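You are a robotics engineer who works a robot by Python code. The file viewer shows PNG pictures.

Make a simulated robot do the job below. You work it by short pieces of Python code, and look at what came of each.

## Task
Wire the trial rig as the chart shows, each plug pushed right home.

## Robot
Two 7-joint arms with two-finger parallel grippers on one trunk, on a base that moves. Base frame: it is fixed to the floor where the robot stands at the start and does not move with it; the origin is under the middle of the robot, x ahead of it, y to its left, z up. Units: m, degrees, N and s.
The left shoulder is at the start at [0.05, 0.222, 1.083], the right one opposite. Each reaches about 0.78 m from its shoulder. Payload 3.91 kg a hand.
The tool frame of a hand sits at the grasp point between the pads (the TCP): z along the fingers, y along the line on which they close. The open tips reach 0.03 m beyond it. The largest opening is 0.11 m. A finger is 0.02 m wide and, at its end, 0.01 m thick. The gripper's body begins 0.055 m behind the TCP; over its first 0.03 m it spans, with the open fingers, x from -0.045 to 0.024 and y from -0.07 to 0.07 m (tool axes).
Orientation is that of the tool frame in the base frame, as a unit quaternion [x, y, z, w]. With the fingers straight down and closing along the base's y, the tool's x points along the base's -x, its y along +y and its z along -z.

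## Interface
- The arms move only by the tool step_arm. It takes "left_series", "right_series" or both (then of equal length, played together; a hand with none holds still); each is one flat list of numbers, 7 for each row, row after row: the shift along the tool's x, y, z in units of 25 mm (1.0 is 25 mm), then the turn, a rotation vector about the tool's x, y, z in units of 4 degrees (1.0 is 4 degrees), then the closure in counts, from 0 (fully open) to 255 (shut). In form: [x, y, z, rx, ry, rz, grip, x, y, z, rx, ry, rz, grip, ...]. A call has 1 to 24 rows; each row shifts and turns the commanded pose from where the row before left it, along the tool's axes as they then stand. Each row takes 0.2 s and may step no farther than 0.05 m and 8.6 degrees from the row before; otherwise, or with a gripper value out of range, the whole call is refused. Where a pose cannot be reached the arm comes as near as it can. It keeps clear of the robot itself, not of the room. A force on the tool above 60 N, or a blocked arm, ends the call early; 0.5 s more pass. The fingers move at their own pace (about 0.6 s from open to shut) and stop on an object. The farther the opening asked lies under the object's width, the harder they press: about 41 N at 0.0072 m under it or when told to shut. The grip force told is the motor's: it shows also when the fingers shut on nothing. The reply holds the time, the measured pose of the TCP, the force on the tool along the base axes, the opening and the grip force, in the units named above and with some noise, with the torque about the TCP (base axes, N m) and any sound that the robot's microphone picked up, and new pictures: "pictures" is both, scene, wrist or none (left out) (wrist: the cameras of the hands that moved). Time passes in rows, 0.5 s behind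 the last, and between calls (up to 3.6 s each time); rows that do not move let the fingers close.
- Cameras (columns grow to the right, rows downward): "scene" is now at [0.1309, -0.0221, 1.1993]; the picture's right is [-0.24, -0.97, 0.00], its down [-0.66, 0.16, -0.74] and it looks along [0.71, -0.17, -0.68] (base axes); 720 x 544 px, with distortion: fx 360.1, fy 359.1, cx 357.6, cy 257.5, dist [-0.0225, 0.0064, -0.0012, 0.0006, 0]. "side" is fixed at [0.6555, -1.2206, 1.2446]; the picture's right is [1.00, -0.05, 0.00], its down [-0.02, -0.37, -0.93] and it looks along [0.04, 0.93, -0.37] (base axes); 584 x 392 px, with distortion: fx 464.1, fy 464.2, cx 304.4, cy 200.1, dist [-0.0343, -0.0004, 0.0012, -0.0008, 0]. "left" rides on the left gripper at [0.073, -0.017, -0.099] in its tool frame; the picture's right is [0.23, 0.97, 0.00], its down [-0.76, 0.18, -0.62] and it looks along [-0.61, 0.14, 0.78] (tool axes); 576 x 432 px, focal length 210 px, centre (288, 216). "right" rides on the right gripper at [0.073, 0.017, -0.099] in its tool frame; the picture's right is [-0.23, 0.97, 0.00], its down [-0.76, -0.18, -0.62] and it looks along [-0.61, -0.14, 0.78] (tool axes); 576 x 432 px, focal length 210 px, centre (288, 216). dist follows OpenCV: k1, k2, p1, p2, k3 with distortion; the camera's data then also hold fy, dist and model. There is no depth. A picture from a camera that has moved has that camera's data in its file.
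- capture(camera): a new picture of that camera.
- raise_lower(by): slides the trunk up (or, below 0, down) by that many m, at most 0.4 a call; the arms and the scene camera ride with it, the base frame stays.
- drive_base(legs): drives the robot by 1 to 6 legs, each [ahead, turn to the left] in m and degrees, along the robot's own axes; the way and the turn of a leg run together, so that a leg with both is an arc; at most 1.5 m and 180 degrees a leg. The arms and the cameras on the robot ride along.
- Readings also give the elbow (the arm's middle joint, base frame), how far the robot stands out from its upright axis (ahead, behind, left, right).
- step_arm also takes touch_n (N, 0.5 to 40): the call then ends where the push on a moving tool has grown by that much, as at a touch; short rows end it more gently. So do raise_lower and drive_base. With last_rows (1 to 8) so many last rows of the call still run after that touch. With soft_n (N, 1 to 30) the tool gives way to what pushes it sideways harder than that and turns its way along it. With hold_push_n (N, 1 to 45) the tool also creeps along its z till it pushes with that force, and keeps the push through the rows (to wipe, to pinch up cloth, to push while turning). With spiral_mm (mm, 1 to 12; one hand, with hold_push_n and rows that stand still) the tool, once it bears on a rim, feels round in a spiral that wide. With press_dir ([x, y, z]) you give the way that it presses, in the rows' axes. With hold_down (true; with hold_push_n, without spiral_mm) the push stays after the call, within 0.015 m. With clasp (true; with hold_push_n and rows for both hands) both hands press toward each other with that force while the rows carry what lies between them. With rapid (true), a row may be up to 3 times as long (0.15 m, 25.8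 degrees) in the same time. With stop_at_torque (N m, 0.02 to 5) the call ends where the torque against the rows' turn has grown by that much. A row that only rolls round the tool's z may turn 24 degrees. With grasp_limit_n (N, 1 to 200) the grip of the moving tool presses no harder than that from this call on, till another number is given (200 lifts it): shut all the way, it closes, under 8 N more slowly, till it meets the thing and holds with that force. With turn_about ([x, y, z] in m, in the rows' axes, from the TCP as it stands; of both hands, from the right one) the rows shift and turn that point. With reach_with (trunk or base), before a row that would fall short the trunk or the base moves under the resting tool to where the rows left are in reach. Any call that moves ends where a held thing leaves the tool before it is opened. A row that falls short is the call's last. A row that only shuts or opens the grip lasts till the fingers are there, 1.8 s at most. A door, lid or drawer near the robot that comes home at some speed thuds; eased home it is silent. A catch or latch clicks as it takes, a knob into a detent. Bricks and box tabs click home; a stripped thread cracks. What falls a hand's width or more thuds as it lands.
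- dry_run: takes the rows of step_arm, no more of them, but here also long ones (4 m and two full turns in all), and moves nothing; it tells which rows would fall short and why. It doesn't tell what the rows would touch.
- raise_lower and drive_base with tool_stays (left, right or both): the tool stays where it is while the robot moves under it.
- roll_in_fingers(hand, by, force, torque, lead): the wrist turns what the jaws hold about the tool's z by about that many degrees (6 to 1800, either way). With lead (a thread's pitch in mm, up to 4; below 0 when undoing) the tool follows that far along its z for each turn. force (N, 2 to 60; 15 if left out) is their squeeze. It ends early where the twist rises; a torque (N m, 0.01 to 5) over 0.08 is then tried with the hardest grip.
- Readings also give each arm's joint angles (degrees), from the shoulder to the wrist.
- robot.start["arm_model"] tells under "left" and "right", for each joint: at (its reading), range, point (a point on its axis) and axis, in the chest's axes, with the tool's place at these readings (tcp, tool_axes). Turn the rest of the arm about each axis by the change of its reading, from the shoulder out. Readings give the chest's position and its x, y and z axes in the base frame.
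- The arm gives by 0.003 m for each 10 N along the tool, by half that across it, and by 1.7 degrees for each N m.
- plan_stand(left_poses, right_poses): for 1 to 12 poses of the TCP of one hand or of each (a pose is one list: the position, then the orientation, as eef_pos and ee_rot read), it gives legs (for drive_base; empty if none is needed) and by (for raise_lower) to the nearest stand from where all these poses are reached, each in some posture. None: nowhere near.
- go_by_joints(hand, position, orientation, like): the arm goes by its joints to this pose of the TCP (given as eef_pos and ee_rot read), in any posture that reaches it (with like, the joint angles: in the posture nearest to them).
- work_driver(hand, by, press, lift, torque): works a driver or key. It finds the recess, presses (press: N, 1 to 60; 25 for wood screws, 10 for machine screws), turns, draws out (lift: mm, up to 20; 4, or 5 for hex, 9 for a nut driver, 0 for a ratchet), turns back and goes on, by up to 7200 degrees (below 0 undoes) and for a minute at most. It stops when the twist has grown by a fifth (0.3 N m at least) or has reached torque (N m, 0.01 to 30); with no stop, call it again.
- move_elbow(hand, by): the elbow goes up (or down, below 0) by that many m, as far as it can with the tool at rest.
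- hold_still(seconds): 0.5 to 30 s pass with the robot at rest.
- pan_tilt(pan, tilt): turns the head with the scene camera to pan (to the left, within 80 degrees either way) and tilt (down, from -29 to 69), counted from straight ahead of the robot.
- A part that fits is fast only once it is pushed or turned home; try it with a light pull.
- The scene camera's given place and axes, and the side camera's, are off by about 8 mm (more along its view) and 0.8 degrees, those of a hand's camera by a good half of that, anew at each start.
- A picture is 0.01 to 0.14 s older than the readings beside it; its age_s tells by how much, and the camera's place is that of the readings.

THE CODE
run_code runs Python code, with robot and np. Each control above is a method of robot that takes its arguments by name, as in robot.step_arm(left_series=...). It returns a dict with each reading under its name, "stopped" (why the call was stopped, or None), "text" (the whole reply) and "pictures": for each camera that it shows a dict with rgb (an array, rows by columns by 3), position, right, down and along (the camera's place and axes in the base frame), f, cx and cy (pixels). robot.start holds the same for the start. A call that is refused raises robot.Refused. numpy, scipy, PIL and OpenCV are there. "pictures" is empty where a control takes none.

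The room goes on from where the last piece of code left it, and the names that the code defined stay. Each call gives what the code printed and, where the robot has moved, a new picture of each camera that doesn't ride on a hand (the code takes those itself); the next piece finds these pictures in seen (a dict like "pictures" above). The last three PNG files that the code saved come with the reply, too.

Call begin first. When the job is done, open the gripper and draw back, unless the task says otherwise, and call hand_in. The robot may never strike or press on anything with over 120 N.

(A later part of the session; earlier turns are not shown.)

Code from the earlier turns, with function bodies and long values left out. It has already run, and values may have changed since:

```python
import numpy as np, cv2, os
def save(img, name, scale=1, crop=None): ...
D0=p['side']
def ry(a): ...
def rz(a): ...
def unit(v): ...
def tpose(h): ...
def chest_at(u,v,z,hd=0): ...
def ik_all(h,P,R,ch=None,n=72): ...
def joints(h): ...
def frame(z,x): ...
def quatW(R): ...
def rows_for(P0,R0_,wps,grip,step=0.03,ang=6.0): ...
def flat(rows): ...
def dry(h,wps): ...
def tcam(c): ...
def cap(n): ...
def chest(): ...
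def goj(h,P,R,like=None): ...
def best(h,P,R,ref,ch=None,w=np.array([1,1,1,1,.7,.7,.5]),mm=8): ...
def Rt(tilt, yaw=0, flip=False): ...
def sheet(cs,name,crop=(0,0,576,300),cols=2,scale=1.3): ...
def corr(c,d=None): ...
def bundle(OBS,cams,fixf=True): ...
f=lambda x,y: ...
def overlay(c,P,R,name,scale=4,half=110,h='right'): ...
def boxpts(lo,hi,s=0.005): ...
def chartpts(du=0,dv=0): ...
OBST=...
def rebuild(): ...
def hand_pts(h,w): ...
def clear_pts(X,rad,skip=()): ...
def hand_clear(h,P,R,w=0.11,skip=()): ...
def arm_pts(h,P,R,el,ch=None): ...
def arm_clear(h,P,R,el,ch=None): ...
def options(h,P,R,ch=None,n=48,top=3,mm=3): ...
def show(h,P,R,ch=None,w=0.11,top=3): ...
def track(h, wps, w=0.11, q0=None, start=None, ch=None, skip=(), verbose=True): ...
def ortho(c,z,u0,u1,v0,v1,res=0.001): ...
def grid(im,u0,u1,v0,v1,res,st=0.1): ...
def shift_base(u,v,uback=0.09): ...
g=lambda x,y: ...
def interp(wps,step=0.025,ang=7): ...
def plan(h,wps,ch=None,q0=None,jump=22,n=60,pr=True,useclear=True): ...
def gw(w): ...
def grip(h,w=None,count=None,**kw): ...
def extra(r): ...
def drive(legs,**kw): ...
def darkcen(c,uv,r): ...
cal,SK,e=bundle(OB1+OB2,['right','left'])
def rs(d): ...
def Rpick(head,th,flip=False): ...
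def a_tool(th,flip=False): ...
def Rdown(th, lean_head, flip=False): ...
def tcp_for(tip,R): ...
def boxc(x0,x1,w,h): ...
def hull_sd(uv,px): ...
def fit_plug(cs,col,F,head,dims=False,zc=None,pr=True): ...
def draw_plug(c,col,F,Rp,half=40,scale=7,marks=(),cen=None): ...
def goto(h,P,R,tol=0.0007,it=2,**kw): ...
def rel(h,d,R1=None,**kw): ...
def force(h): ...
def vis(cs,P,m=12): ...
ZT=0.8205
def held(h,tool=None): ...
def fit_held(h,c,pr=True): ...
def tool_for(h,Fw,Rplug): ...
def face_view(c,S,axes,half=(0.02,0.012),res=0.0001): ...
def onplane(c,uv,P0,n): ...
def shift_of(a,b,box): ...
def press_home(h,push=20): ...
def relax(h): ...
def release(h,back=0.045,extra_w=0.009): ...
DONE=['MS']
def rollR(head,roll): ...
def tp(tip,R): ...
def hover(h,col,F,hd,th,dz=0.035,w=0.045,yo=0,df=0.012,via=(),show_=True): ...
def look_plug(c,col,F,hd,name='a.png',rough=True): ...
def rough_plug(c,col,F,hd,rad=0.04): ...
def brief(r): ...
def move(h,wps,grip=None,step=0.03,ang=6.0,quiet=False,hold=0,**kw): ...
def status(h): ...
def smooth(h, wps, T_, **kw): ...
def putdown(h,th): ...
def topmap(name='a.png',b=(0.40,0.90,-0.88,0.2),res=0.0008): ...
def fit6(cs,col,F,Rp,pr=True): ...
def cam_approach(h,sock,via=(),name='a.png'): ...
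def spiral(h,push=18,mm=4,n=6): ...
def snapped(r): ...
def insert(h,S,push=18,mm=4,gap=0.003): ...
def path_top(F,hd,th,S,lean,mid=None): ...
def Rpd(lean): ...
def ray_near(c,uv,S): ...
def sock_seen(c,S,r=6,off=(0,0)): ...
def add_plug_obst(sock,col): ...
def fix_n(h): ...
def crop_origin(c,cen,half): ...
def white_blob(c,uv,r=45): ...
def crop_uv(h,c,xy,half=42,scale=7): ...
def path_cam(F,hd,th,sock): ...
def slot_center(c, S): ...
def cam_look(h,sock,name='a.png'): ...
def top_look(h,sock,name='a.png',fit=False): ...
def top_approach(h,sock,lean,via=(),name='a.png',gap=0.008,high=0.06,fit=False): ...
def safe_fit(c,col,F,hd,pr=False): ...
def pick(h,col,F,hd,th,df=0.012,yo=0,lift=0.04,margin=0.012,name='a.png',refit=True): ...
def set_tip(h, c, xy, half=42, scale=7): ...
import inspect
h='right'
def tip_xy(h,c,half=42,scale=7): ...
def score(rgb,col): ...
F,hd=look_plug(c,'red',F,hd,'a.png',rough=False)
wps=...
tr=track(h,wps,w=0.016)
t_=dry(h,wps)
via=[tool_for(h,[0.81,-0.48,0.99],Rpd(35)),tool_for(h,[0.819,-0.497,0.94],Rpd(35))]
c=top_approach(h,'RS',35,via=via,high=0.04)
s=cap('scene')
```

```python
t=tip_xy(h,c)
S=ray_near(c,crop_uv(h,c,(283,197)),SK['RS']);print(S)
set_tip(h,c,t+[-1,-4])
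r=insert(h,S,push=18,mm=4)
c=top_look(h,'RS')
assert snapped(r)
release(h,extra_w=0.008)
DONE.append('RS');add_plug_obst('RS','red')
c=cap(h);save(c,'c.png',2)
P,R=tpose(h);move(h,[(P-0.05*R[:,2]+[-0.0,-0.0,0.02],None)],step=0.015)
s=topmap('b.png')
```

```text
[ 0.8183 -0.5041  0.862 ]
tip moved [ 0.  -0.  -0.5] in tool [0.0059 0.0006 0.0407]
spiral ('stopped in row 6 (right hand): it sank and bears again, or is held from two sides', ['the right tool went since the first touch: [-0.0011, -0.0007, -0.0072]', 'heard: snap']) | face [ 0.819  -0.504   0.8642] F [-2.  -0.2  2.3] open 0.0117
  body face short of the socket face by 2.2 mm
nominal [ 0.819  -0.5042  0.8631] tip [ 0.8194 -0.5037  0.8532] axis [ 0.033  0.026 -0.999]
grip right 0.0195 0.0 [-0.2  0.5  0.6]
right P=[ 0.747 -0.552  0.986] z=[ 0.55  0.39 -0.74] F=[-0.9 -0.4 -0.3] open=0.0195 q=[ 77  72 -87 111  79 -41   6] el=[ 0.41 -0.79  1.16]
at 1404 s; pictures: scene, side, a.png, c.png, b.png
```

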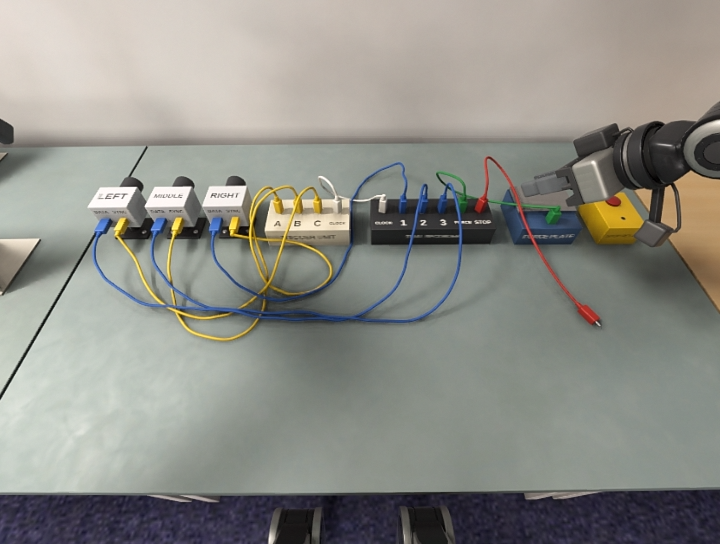

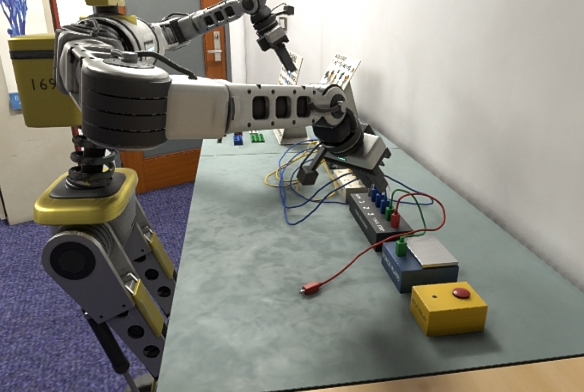

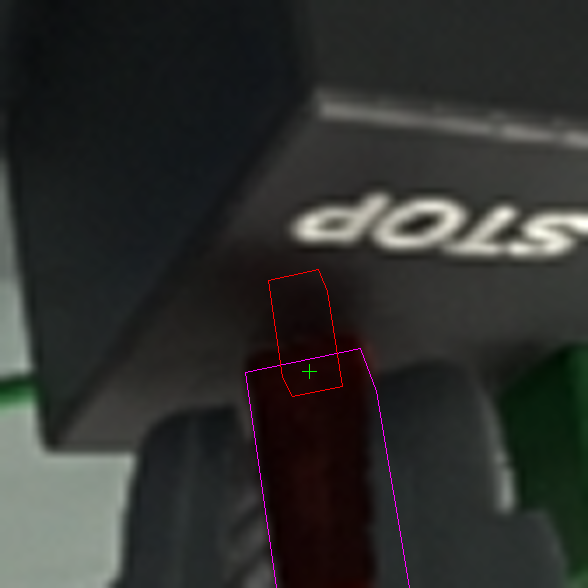

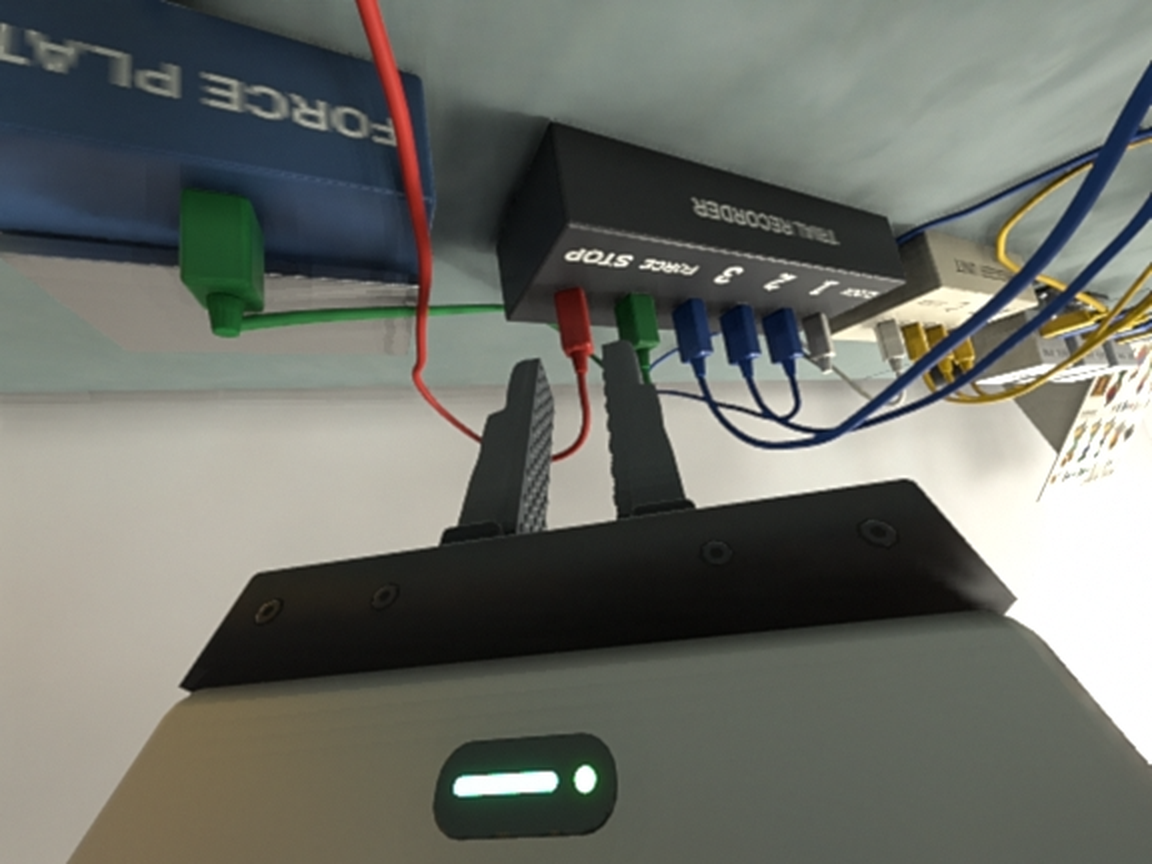

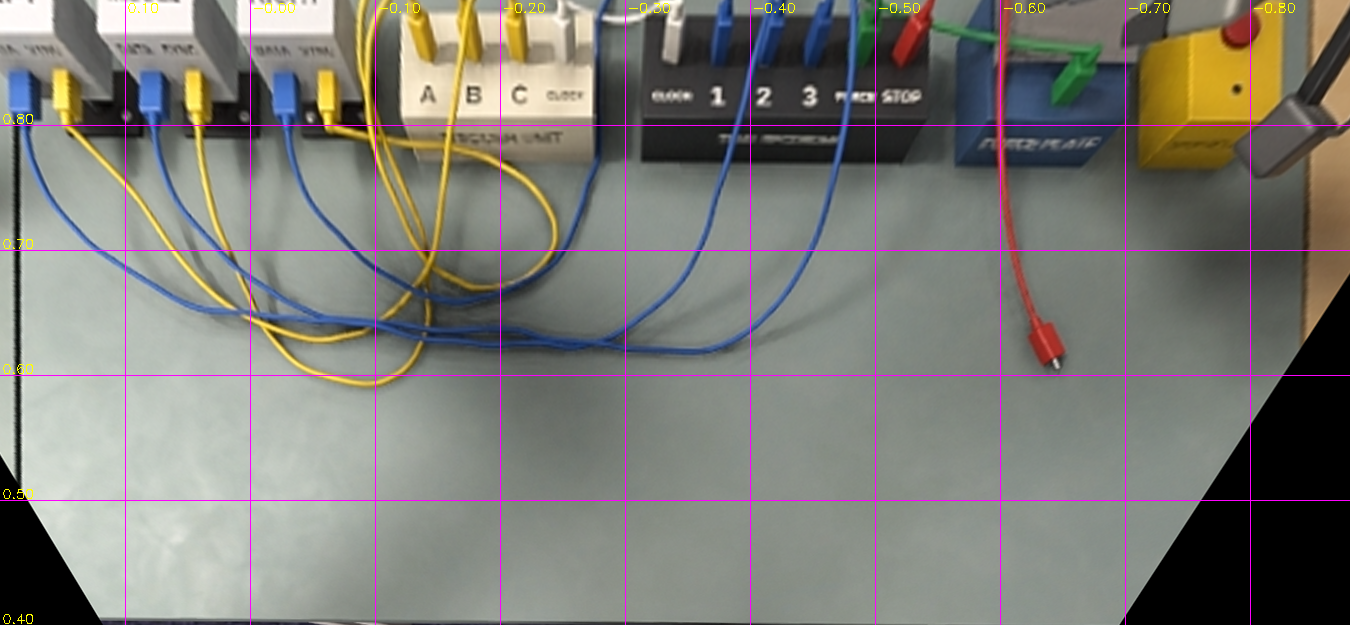

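```python
F,hd=rough_plug(s,'red',[0.613,-0.642,0.8265],-158,rad=0.028);print(F,hd)
c=hover(h,'red',F,hd,0,dz=0.04,w=0.035,via=[(np.array([0.66,-0.61,0.98]),Rt(0,-150))])
F,hd=rough_plug(c,'red',F,hd,rad=0.025)
F,hd=look_plug(c,'red',F,hd,'a.png',rough=False);save(c,'b.png',1.5)
```

```text
[ 0.6132 -0.6402  0.8265] -156.81446955854457
  track hand 0.040 table arm 0.222 table margin 26 jump 7 q [ 63.  74. -80. 112.  77. -78.  15.]
right P=[ 0.625 -0.635  0.891] z=[-0.  0. -1.] F=[ 0.7 -0.9  0.5] open=0.0343 q=[ 74  74 -94 111  79 -75  15] el=[ 0.4  -0.79  1.16]
plug red [ 0.619  -0.6452  0.8265] head -152.0 rms 0.131
at 1408 s; pictures: scene, side, a.png, b.png
```

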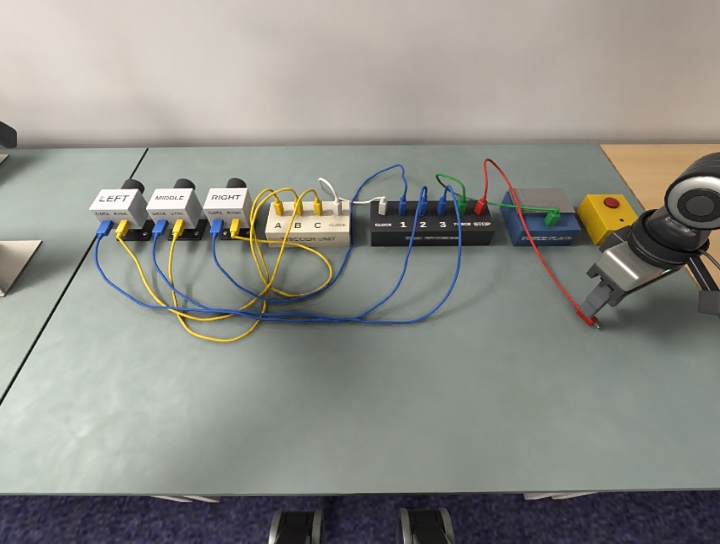

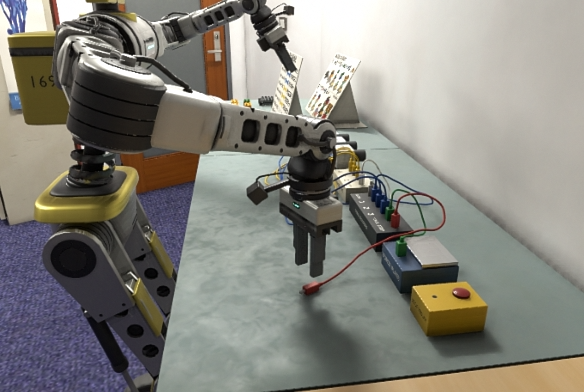

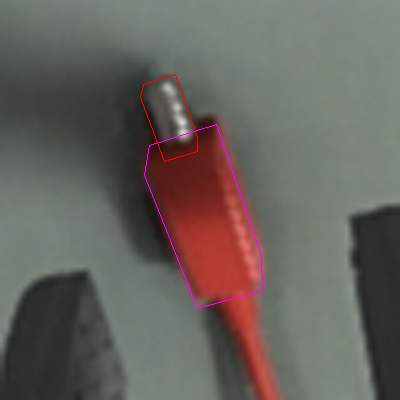

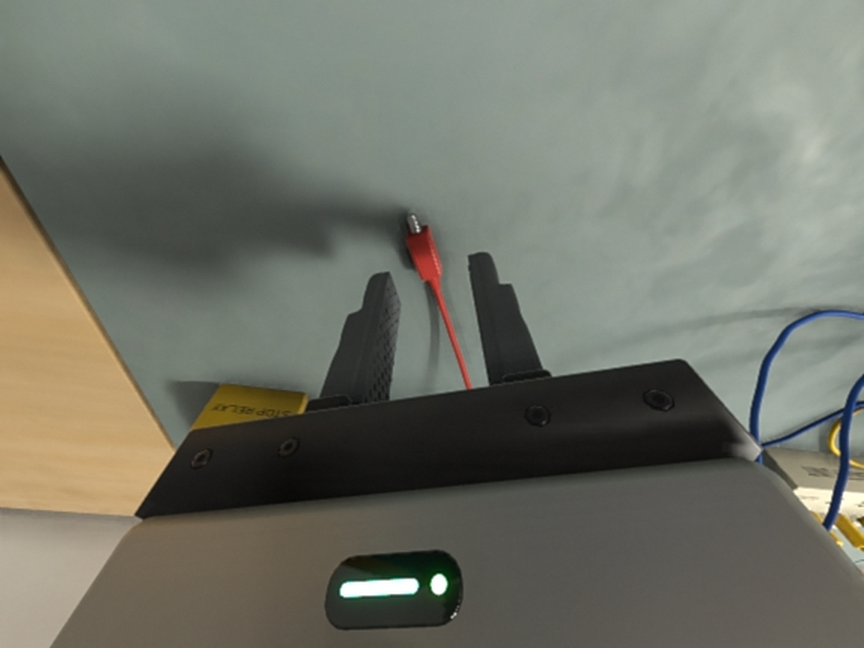

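```python
pick(h,'red',F,hd,0,refit=False,name=None,lift=0.012,margin=0.016)
w2=[tp([0.645,-0.685,0.832],Rt(0,-100))]
tr=track(h,w2,w=0.016);t_=dry(h,w2);print(t_);assert tr and t_.startswith('every')
move(h,w2,step=0.008,ang=5,hold=2)
Fw=putdown(h,0);print(Fw)
c=cap(h);save(c,'b.png',2)
F,hd=rough_plug(c,'red',Fw,-105,rad=0.03)
F,hd=look_plug(c,'red',F,hd,'a.png',rough=False)
```

```text
! stopped in row 10 (right hand): touch []
  touch at 0.8201 [ 1.  -1.1  1.1]
grip right 0.012 40.6 [ 0.2 -0.  -0.5]
  in tool [0.0106 0.     0.0244]
  track hand 0.011 table arm 0.194 table margin 38 jump 7 q [  80.   73. -104.   99.   83.  -67.  -53.]
every row is in reach
right P=[ 0.647 -0.684  0.861] z=[ 0.  0. -1.] F=[-0.2 -0.2 -0.8] open=0.0117 q=[ 71  73 -93  99  81 -70 -52] el=[ 0.4  -0.79  1.16]
  ! stopped in row 9 (right hand): touch []
grip right 0.0237 0.0 [ 0.4 -0.   0. ]
[ 0.6444 -0.6949  0.8267]
plug red [ 0.6294 -0.6927  0.8265] head -127.3 rms 0.152
at 1423 s; pictures: scene, side, b.png, a.png
```

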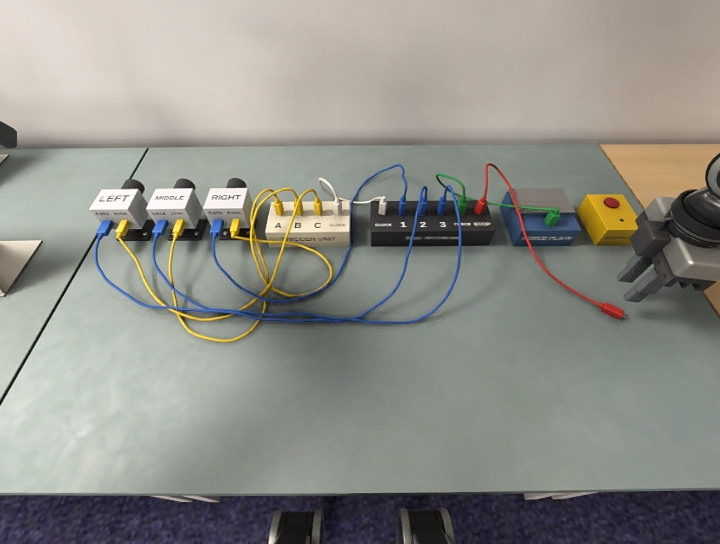

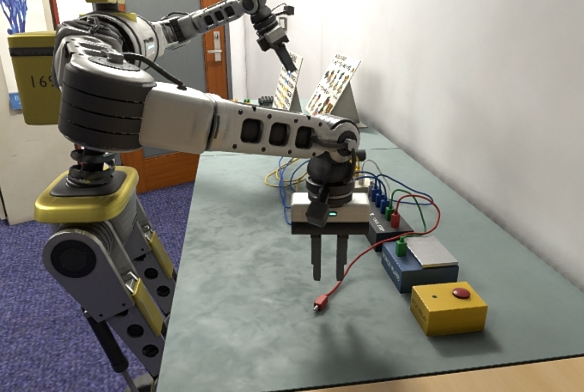

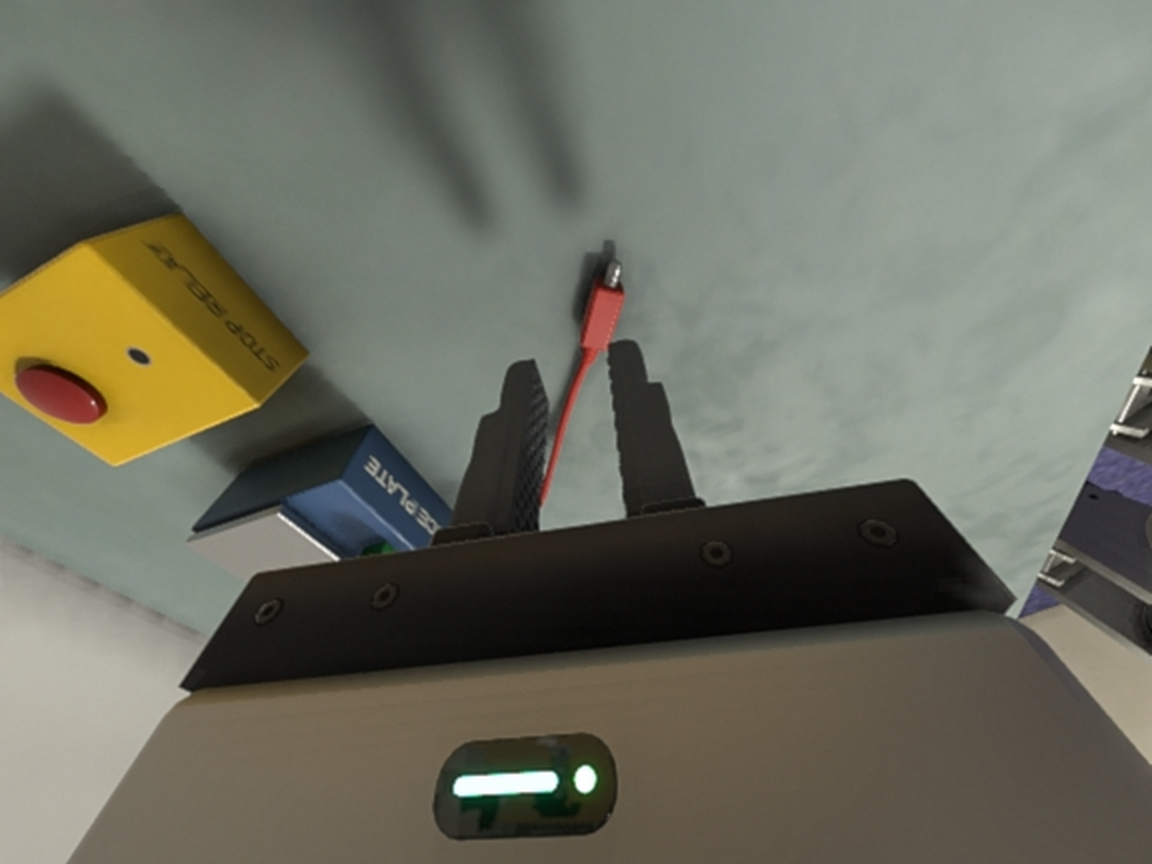

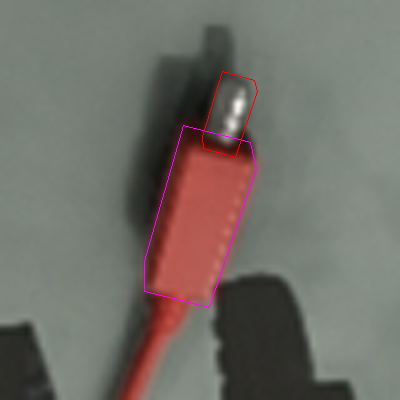

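```python
tip=F-0.012*rz(hd)[:,0];tip[2]=ZT+0.008
for yo in (0,8,14):
    w_=[tp(tip+[0,0,0.035],Rt(50,hd+yo)),tp(tip,Rt(50,hd+yo))]
    print(yo,hand_clear(h,*w_[1],0.026,('table',)),dry(h,w_));track(h,w_,w=0.026)
```

```text
0 (0.012894765482291164, 'pFP') every row is in reach
  track hand 0.000 table arm 0.064 pFP margin 0 jump 13 q [  71.   40. -103.   73.   70. -110.  -15.]
8 (0.02251413383440997, 'pFP') every row is in reach
  track hand 0.000 table arm 0.077 fp margin 1 jump 12 q [  70.   42. -103.   80.   64. -110.  -17.]
14 (0.030639884843366584, 'fp') every row is in reach
  track hand 0.000 table arm 0.087 fp margin 1 jump 12 q [  70.   43. -103.   84.   60. -110.  -19.]
at 1423 s; pictures: scene, side
```

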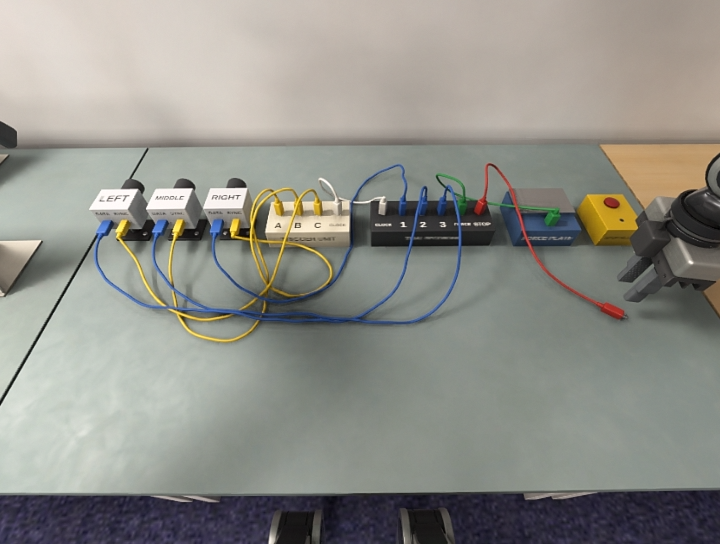

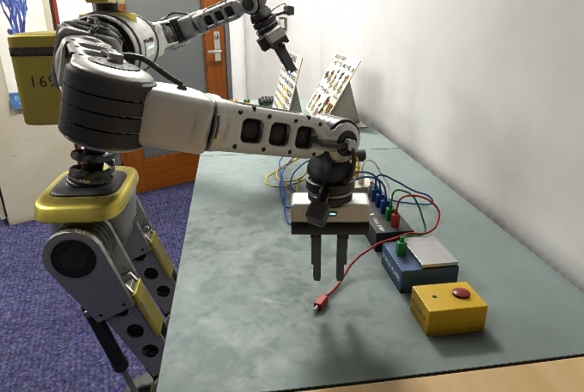

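```python
c=hover(h,'red',F,hd,50,dz=0.035,w=0.032,yo=12)
F,hd,ok=safe_fit(c,'red',F,hd,True)
pick(h,'red',F,hd,50,yo=12,margin=0.015,lift=0.03)
fix_n(h)
S=SK['SR']
wps=[tool_for(h,[0.67,-0.70,0.93],rz(-110)@ry(40)),tool_for(h,[0.74,-0.73,0.94],Rpd(50)),tool_for(h,S+[0,0,0.06],Rpd(20)),tool_for(h,S+[0,0,0.018],Rpd(20))]
tr=track(h,wps,w=0.016);t_=dry(h,wps);print(t_)
print(hand_clear(h,*tool_for(h,S,Rpd(20)),0.022,()), [k for k in OBST])
```

```text
track hand 0.035 table arm 0.109 pRS margin 1 jump 12 q [  75.   45. -104.   88.   64. -113.  -18.]
right P=[ 0.646 -0.662  0.883] z=[-0.33 -0.7  -0.64] F=[1.  1.3 0. ] open=0.0319 q=[  78   44 -108   87   67 -112  -16] el=[ 0.52 -0.7   1.14]
plug red [ 0.6298 -0.6937  0.8265] head -126.4 rms 0.055 
  ! stopped in row 9 (right hand): touch []
  touch at 0.8194 [-0.4  0.   0.8]
plug red [ 0.6276 -0.6933  0.8265] head -126.7 rms 0.091 
grip right 0.0119 41.7 [-0.4  0.6 -0.4]
held shift along,side (mm) [ 1.  -0.5] rms 0.076
  in tool [0.0062 0.0005 0.0411]
  n fix mm 0.5
  track hand 0.018 sr arm 0.169 table margin 11 jump 11 q [ 67.  76. -86.  79. 108. -34. -30.]
every row is in reach
(0.0008074985450871004, 'sr') ['chart', 'camL', 'camM', 'camR', 'lens', 'trig', 'rec', 'fp', 'sr', 'pMS', 'pRSY', 'pA', 'pLS', 'pB', 'pC', 'pRD', 'pLD', 'pMD', 'pTCLK', 'pRCLK', 'pR1', 'pR2', 'pR3', 'pRF', 'pFP', 'pRS']
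at 1433 s; pictures: scene, side, a.png
```

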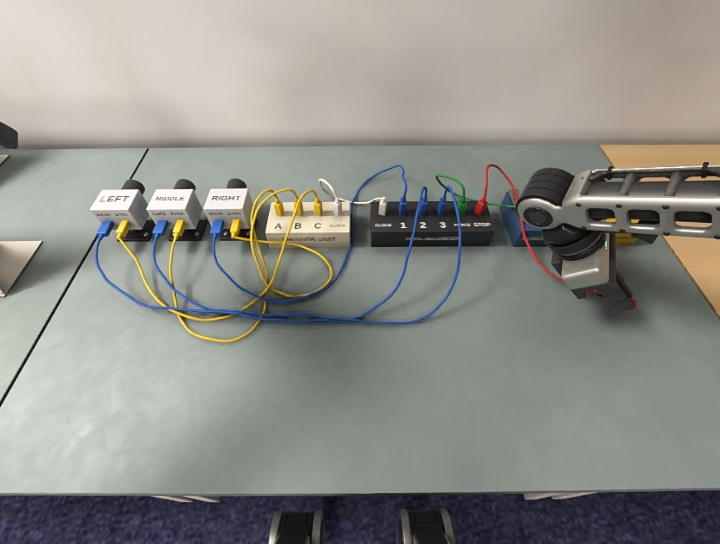

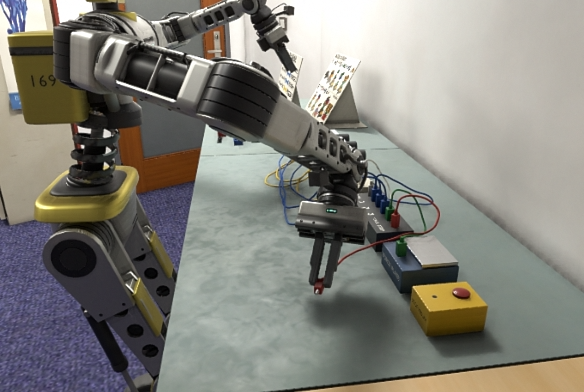

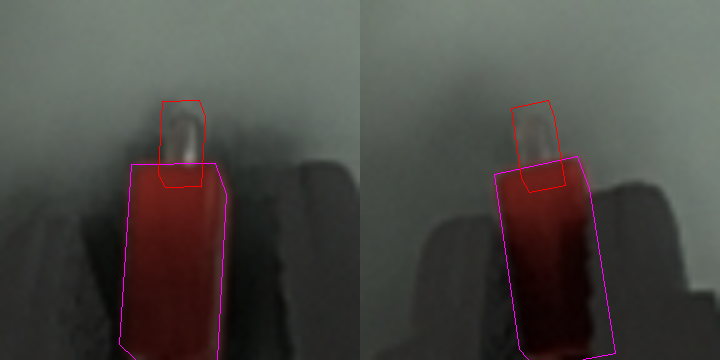

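```python
c=top_approach(h,'SR',15,via=wps[:2],high=0.045)
save(c,'c.png',2)
s=cap('scene');save(s,'b.png',2)
```

```text
track hand 0.019 sr arm 0.169 table margin 11 jump 12 q [ 65.  77. -83.  82.  98. -32. -17.]
every row is in reach
right P=[ 0.771 -0.757  0.919] z=[ 0.62  0.16 -0.76] F=[ 0.7  0.7 -0.2] open=0.0118 q=[ 77  76 -98  82 100 -29 -16] el=[ 0.38 -0.8   1.17]
nominal [ 0.7934 -0.7514  0.8635] tip [ 0.7928 -0.7508  0.8726] axis [ 0.002 -0.001 -1.   ]
at 1441 s; pictures: scene, side, a.png, c.png, b.png
```

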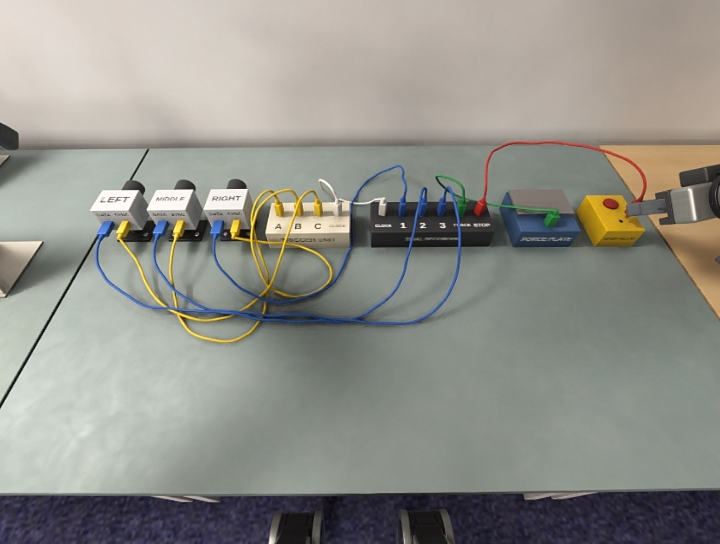

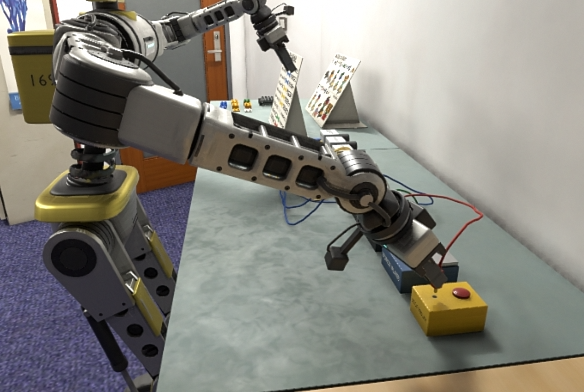

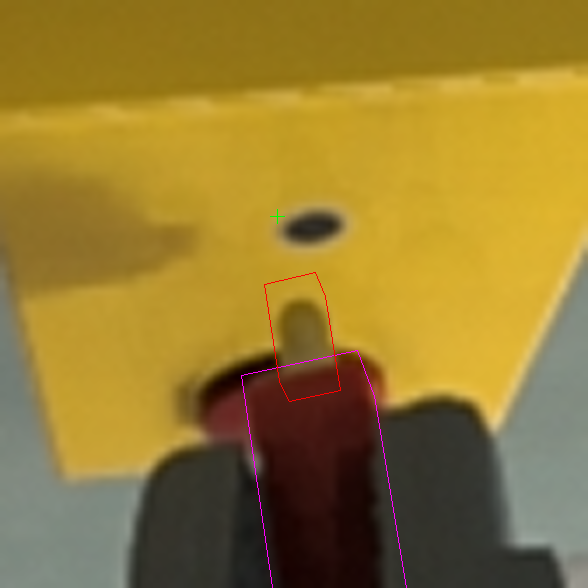

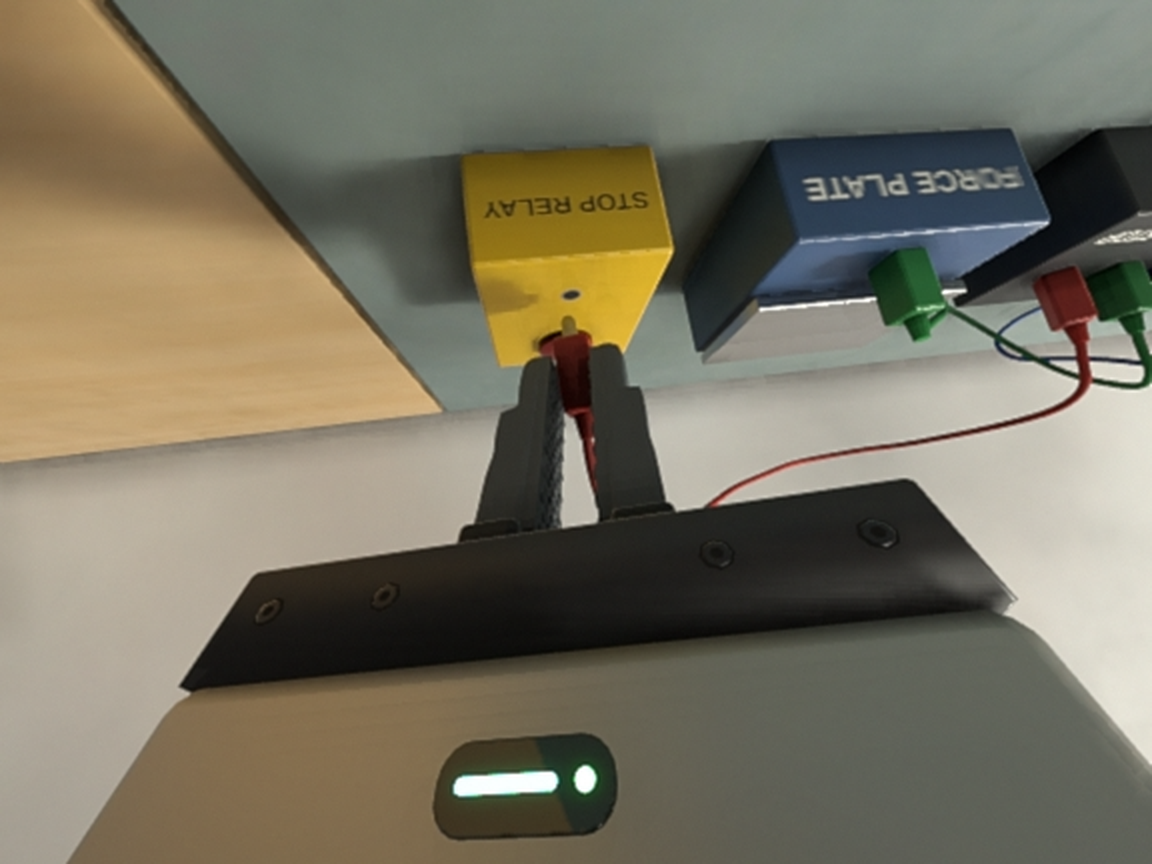

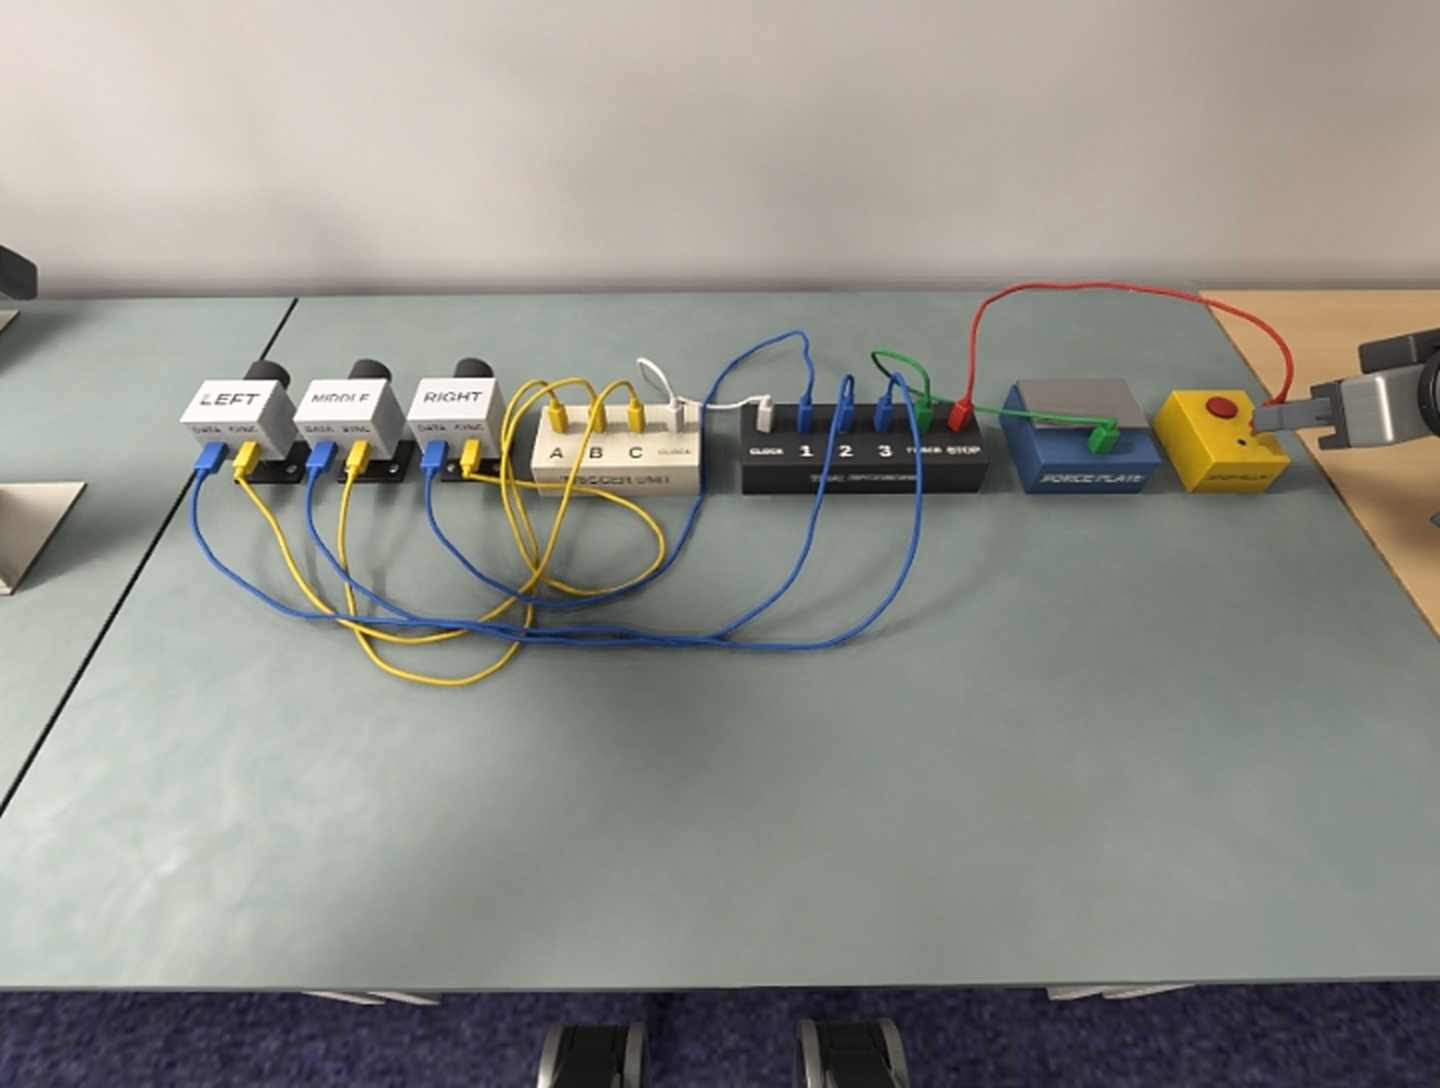

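```python
t=tip_xy(h,c)
S=ray_near(c,crop_uv(h,c,(311,227)),SK['SR']);print(S)
set_tip(h,c,t+[11,17])
r=insert(h,S,push=18,mm=4)
c=top_look(h,'SR')
print(snapped(r))
```

```text
[ 0.7937 -0.7479  0.8649]
tip moved [-0.2  0.9  2.2] in tool [0.0047 0.0013 0.0398]
spiral ('stopped in row 6 (right hand): it sank and bears again, or is held from two sides', ['the right tool went since the first touch: [-0.0012, -0.0012, -0.0071]', 'heard: snap']) | face [ 0.7944 -0.7487  0.8675] F [-3.5  0.9  2.6] open 0.012
  body face short of the socket face by 2.6 mm
nominal [ 0.7934 -0.7514  0.8635] tip [ 0.7949 -0.7485  0.8565] axis [ 0.046  0.019 -0.999]
True
at 1445 s; pictures: scene, side, a.png
```

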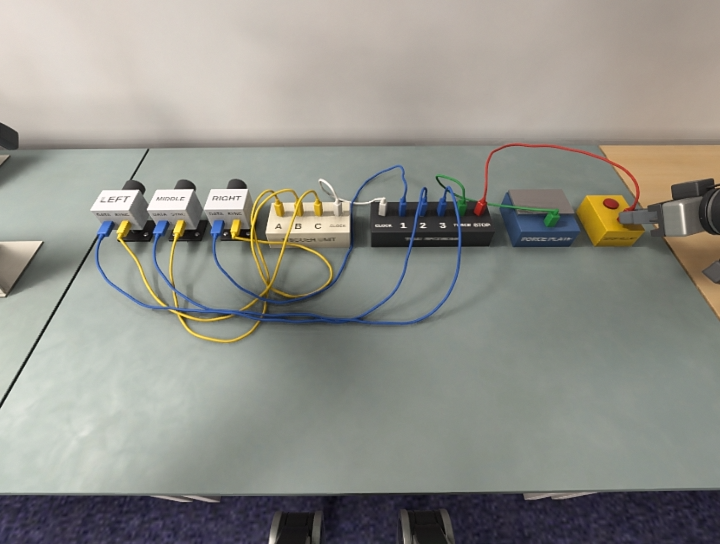

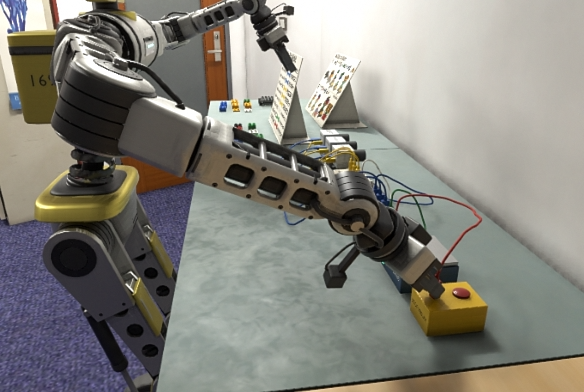

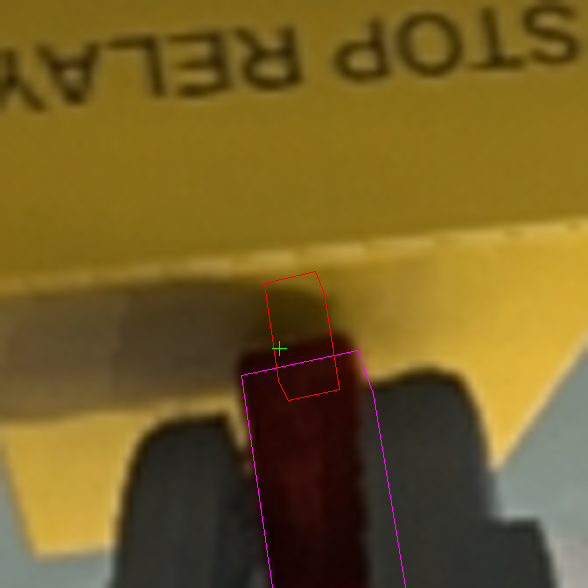

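```python
release(h,extra_w=0.008)
DONE.append('SR');add_plug_obst('SR','red')
c=cap(h);save(c,'c.png',2)
P,R=tpose(h);move(h,[(P-0.05*R[:,2]+[-0.0,-0.0,0.02],None)],step=0.015)
s=cap('scene');b=(0.50,0.90,-0.50,0.25);res=0.0005
save(grid(ortho(s,ZT+0.003,*b,res),*b,res,0.05),'b.png')
save(D0,'a.png',2)
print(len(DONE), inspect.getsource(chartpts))
```

```text
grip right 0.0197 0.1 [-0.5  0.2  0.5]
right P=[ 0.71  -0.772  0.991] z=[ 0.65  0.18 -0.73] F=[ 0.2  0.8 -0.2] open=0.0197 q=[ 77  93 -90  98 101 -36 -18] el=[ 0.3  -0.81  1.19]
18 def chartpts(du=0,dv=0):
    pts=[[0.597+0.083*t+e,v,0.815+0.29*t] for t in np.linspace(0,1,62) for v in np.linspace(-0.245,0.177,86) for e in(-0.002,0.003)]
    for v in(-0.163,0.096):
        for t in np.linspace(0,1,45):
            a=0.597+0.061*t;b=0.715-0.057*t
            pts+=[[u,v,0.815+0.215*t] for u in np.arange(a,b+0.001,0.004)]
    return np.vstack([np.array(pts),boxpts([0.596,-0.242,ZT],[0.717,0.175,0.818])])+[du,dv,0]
at 1452 s; pictures: scene, side, c.png, b.png, a.png
```

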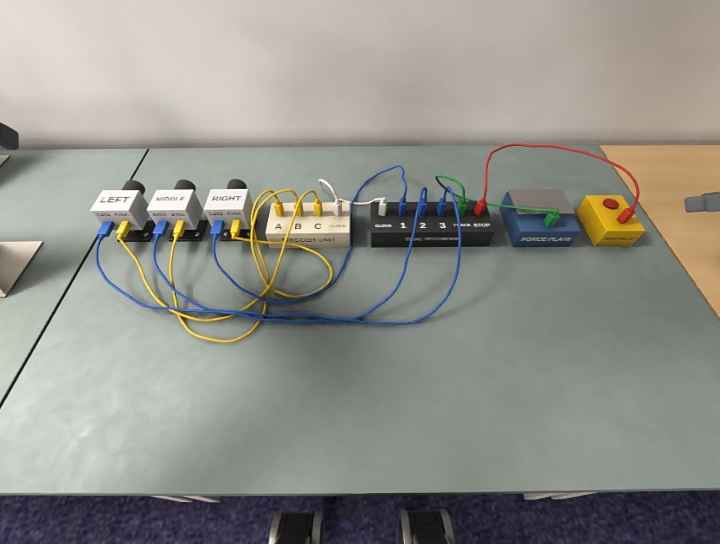

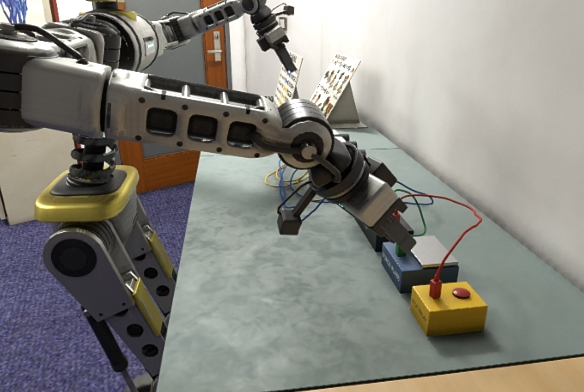

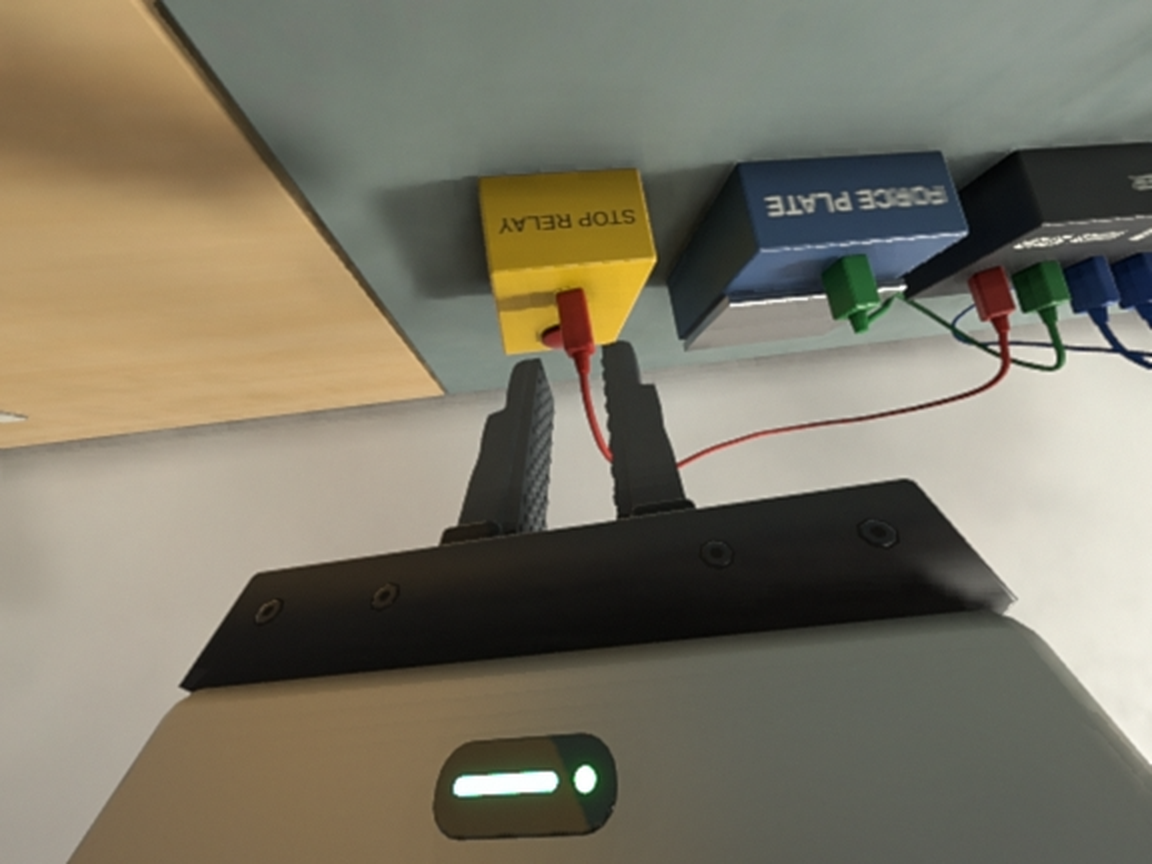

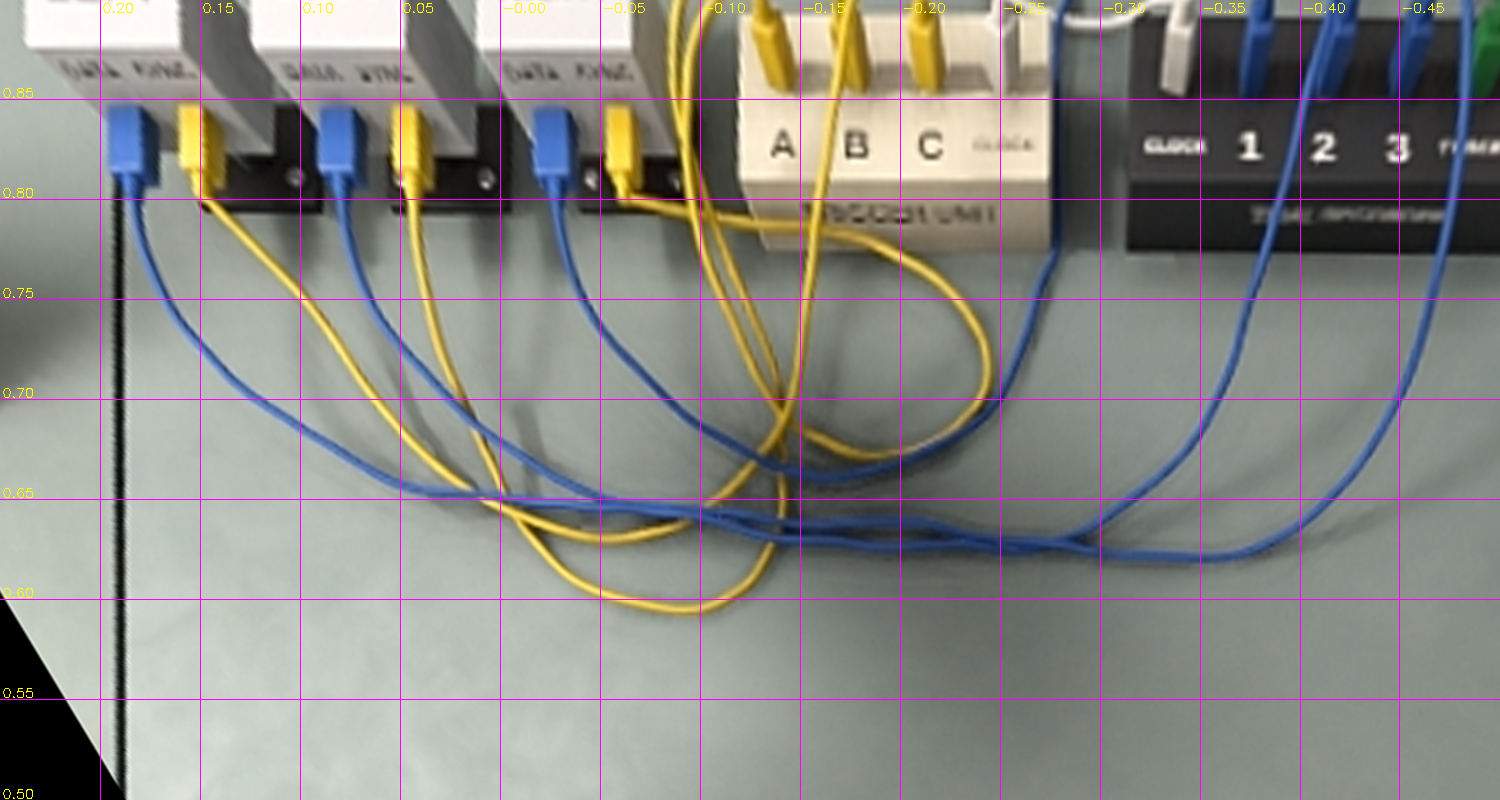

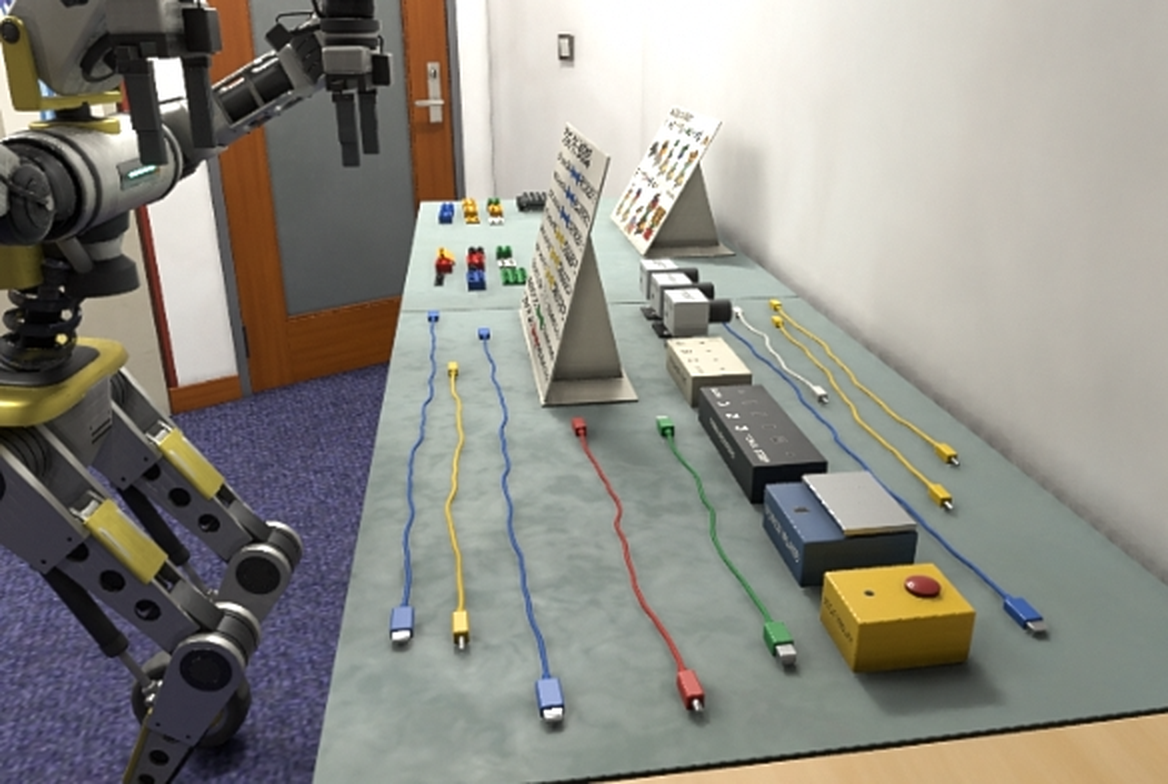

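```python
print(status('left'))
for name,(P,R) in {'a':tp([0.785,0.06,0.975],Rt(0,-90)),'b':tp([0.785,0.06,0.975],Rt(0,90))}.items():
    print(name,dry('left',[(P,R)]));track('left',[(P,R)],w=0.04)
```

```text
left P=[0.683 0.095 1.124] z=[ 0.49  0.08 -0.87] F=[-0.3  1.1 -0.4] open=0.0299 q=[  89   83  -70  117   78  -86 -137] el=[0.36 0.23 1.2 ]
a left hand would fall short: row 3, 4, 5, 6, 7 (row 3: joint 7 at its end (1 is at the shoulder); short by 0.019 m and 12.0 degrees; another posture of the arm reaches the last pose; with reach_with the robot looks for a place from which the rows are in reach)
  track hand 0.075 camM arm 0.252 wall margin 0 jump 147 q [-58. 146.  27.  70. -46.  64. -80.]
b every row is in reach
  track hand 0.075 camM arm 0.252 wall margin 19 jump 6 q [ 84.  49. -79.  70.  84. -94. -69.]
at 1452 s; pictures: scene, side
```

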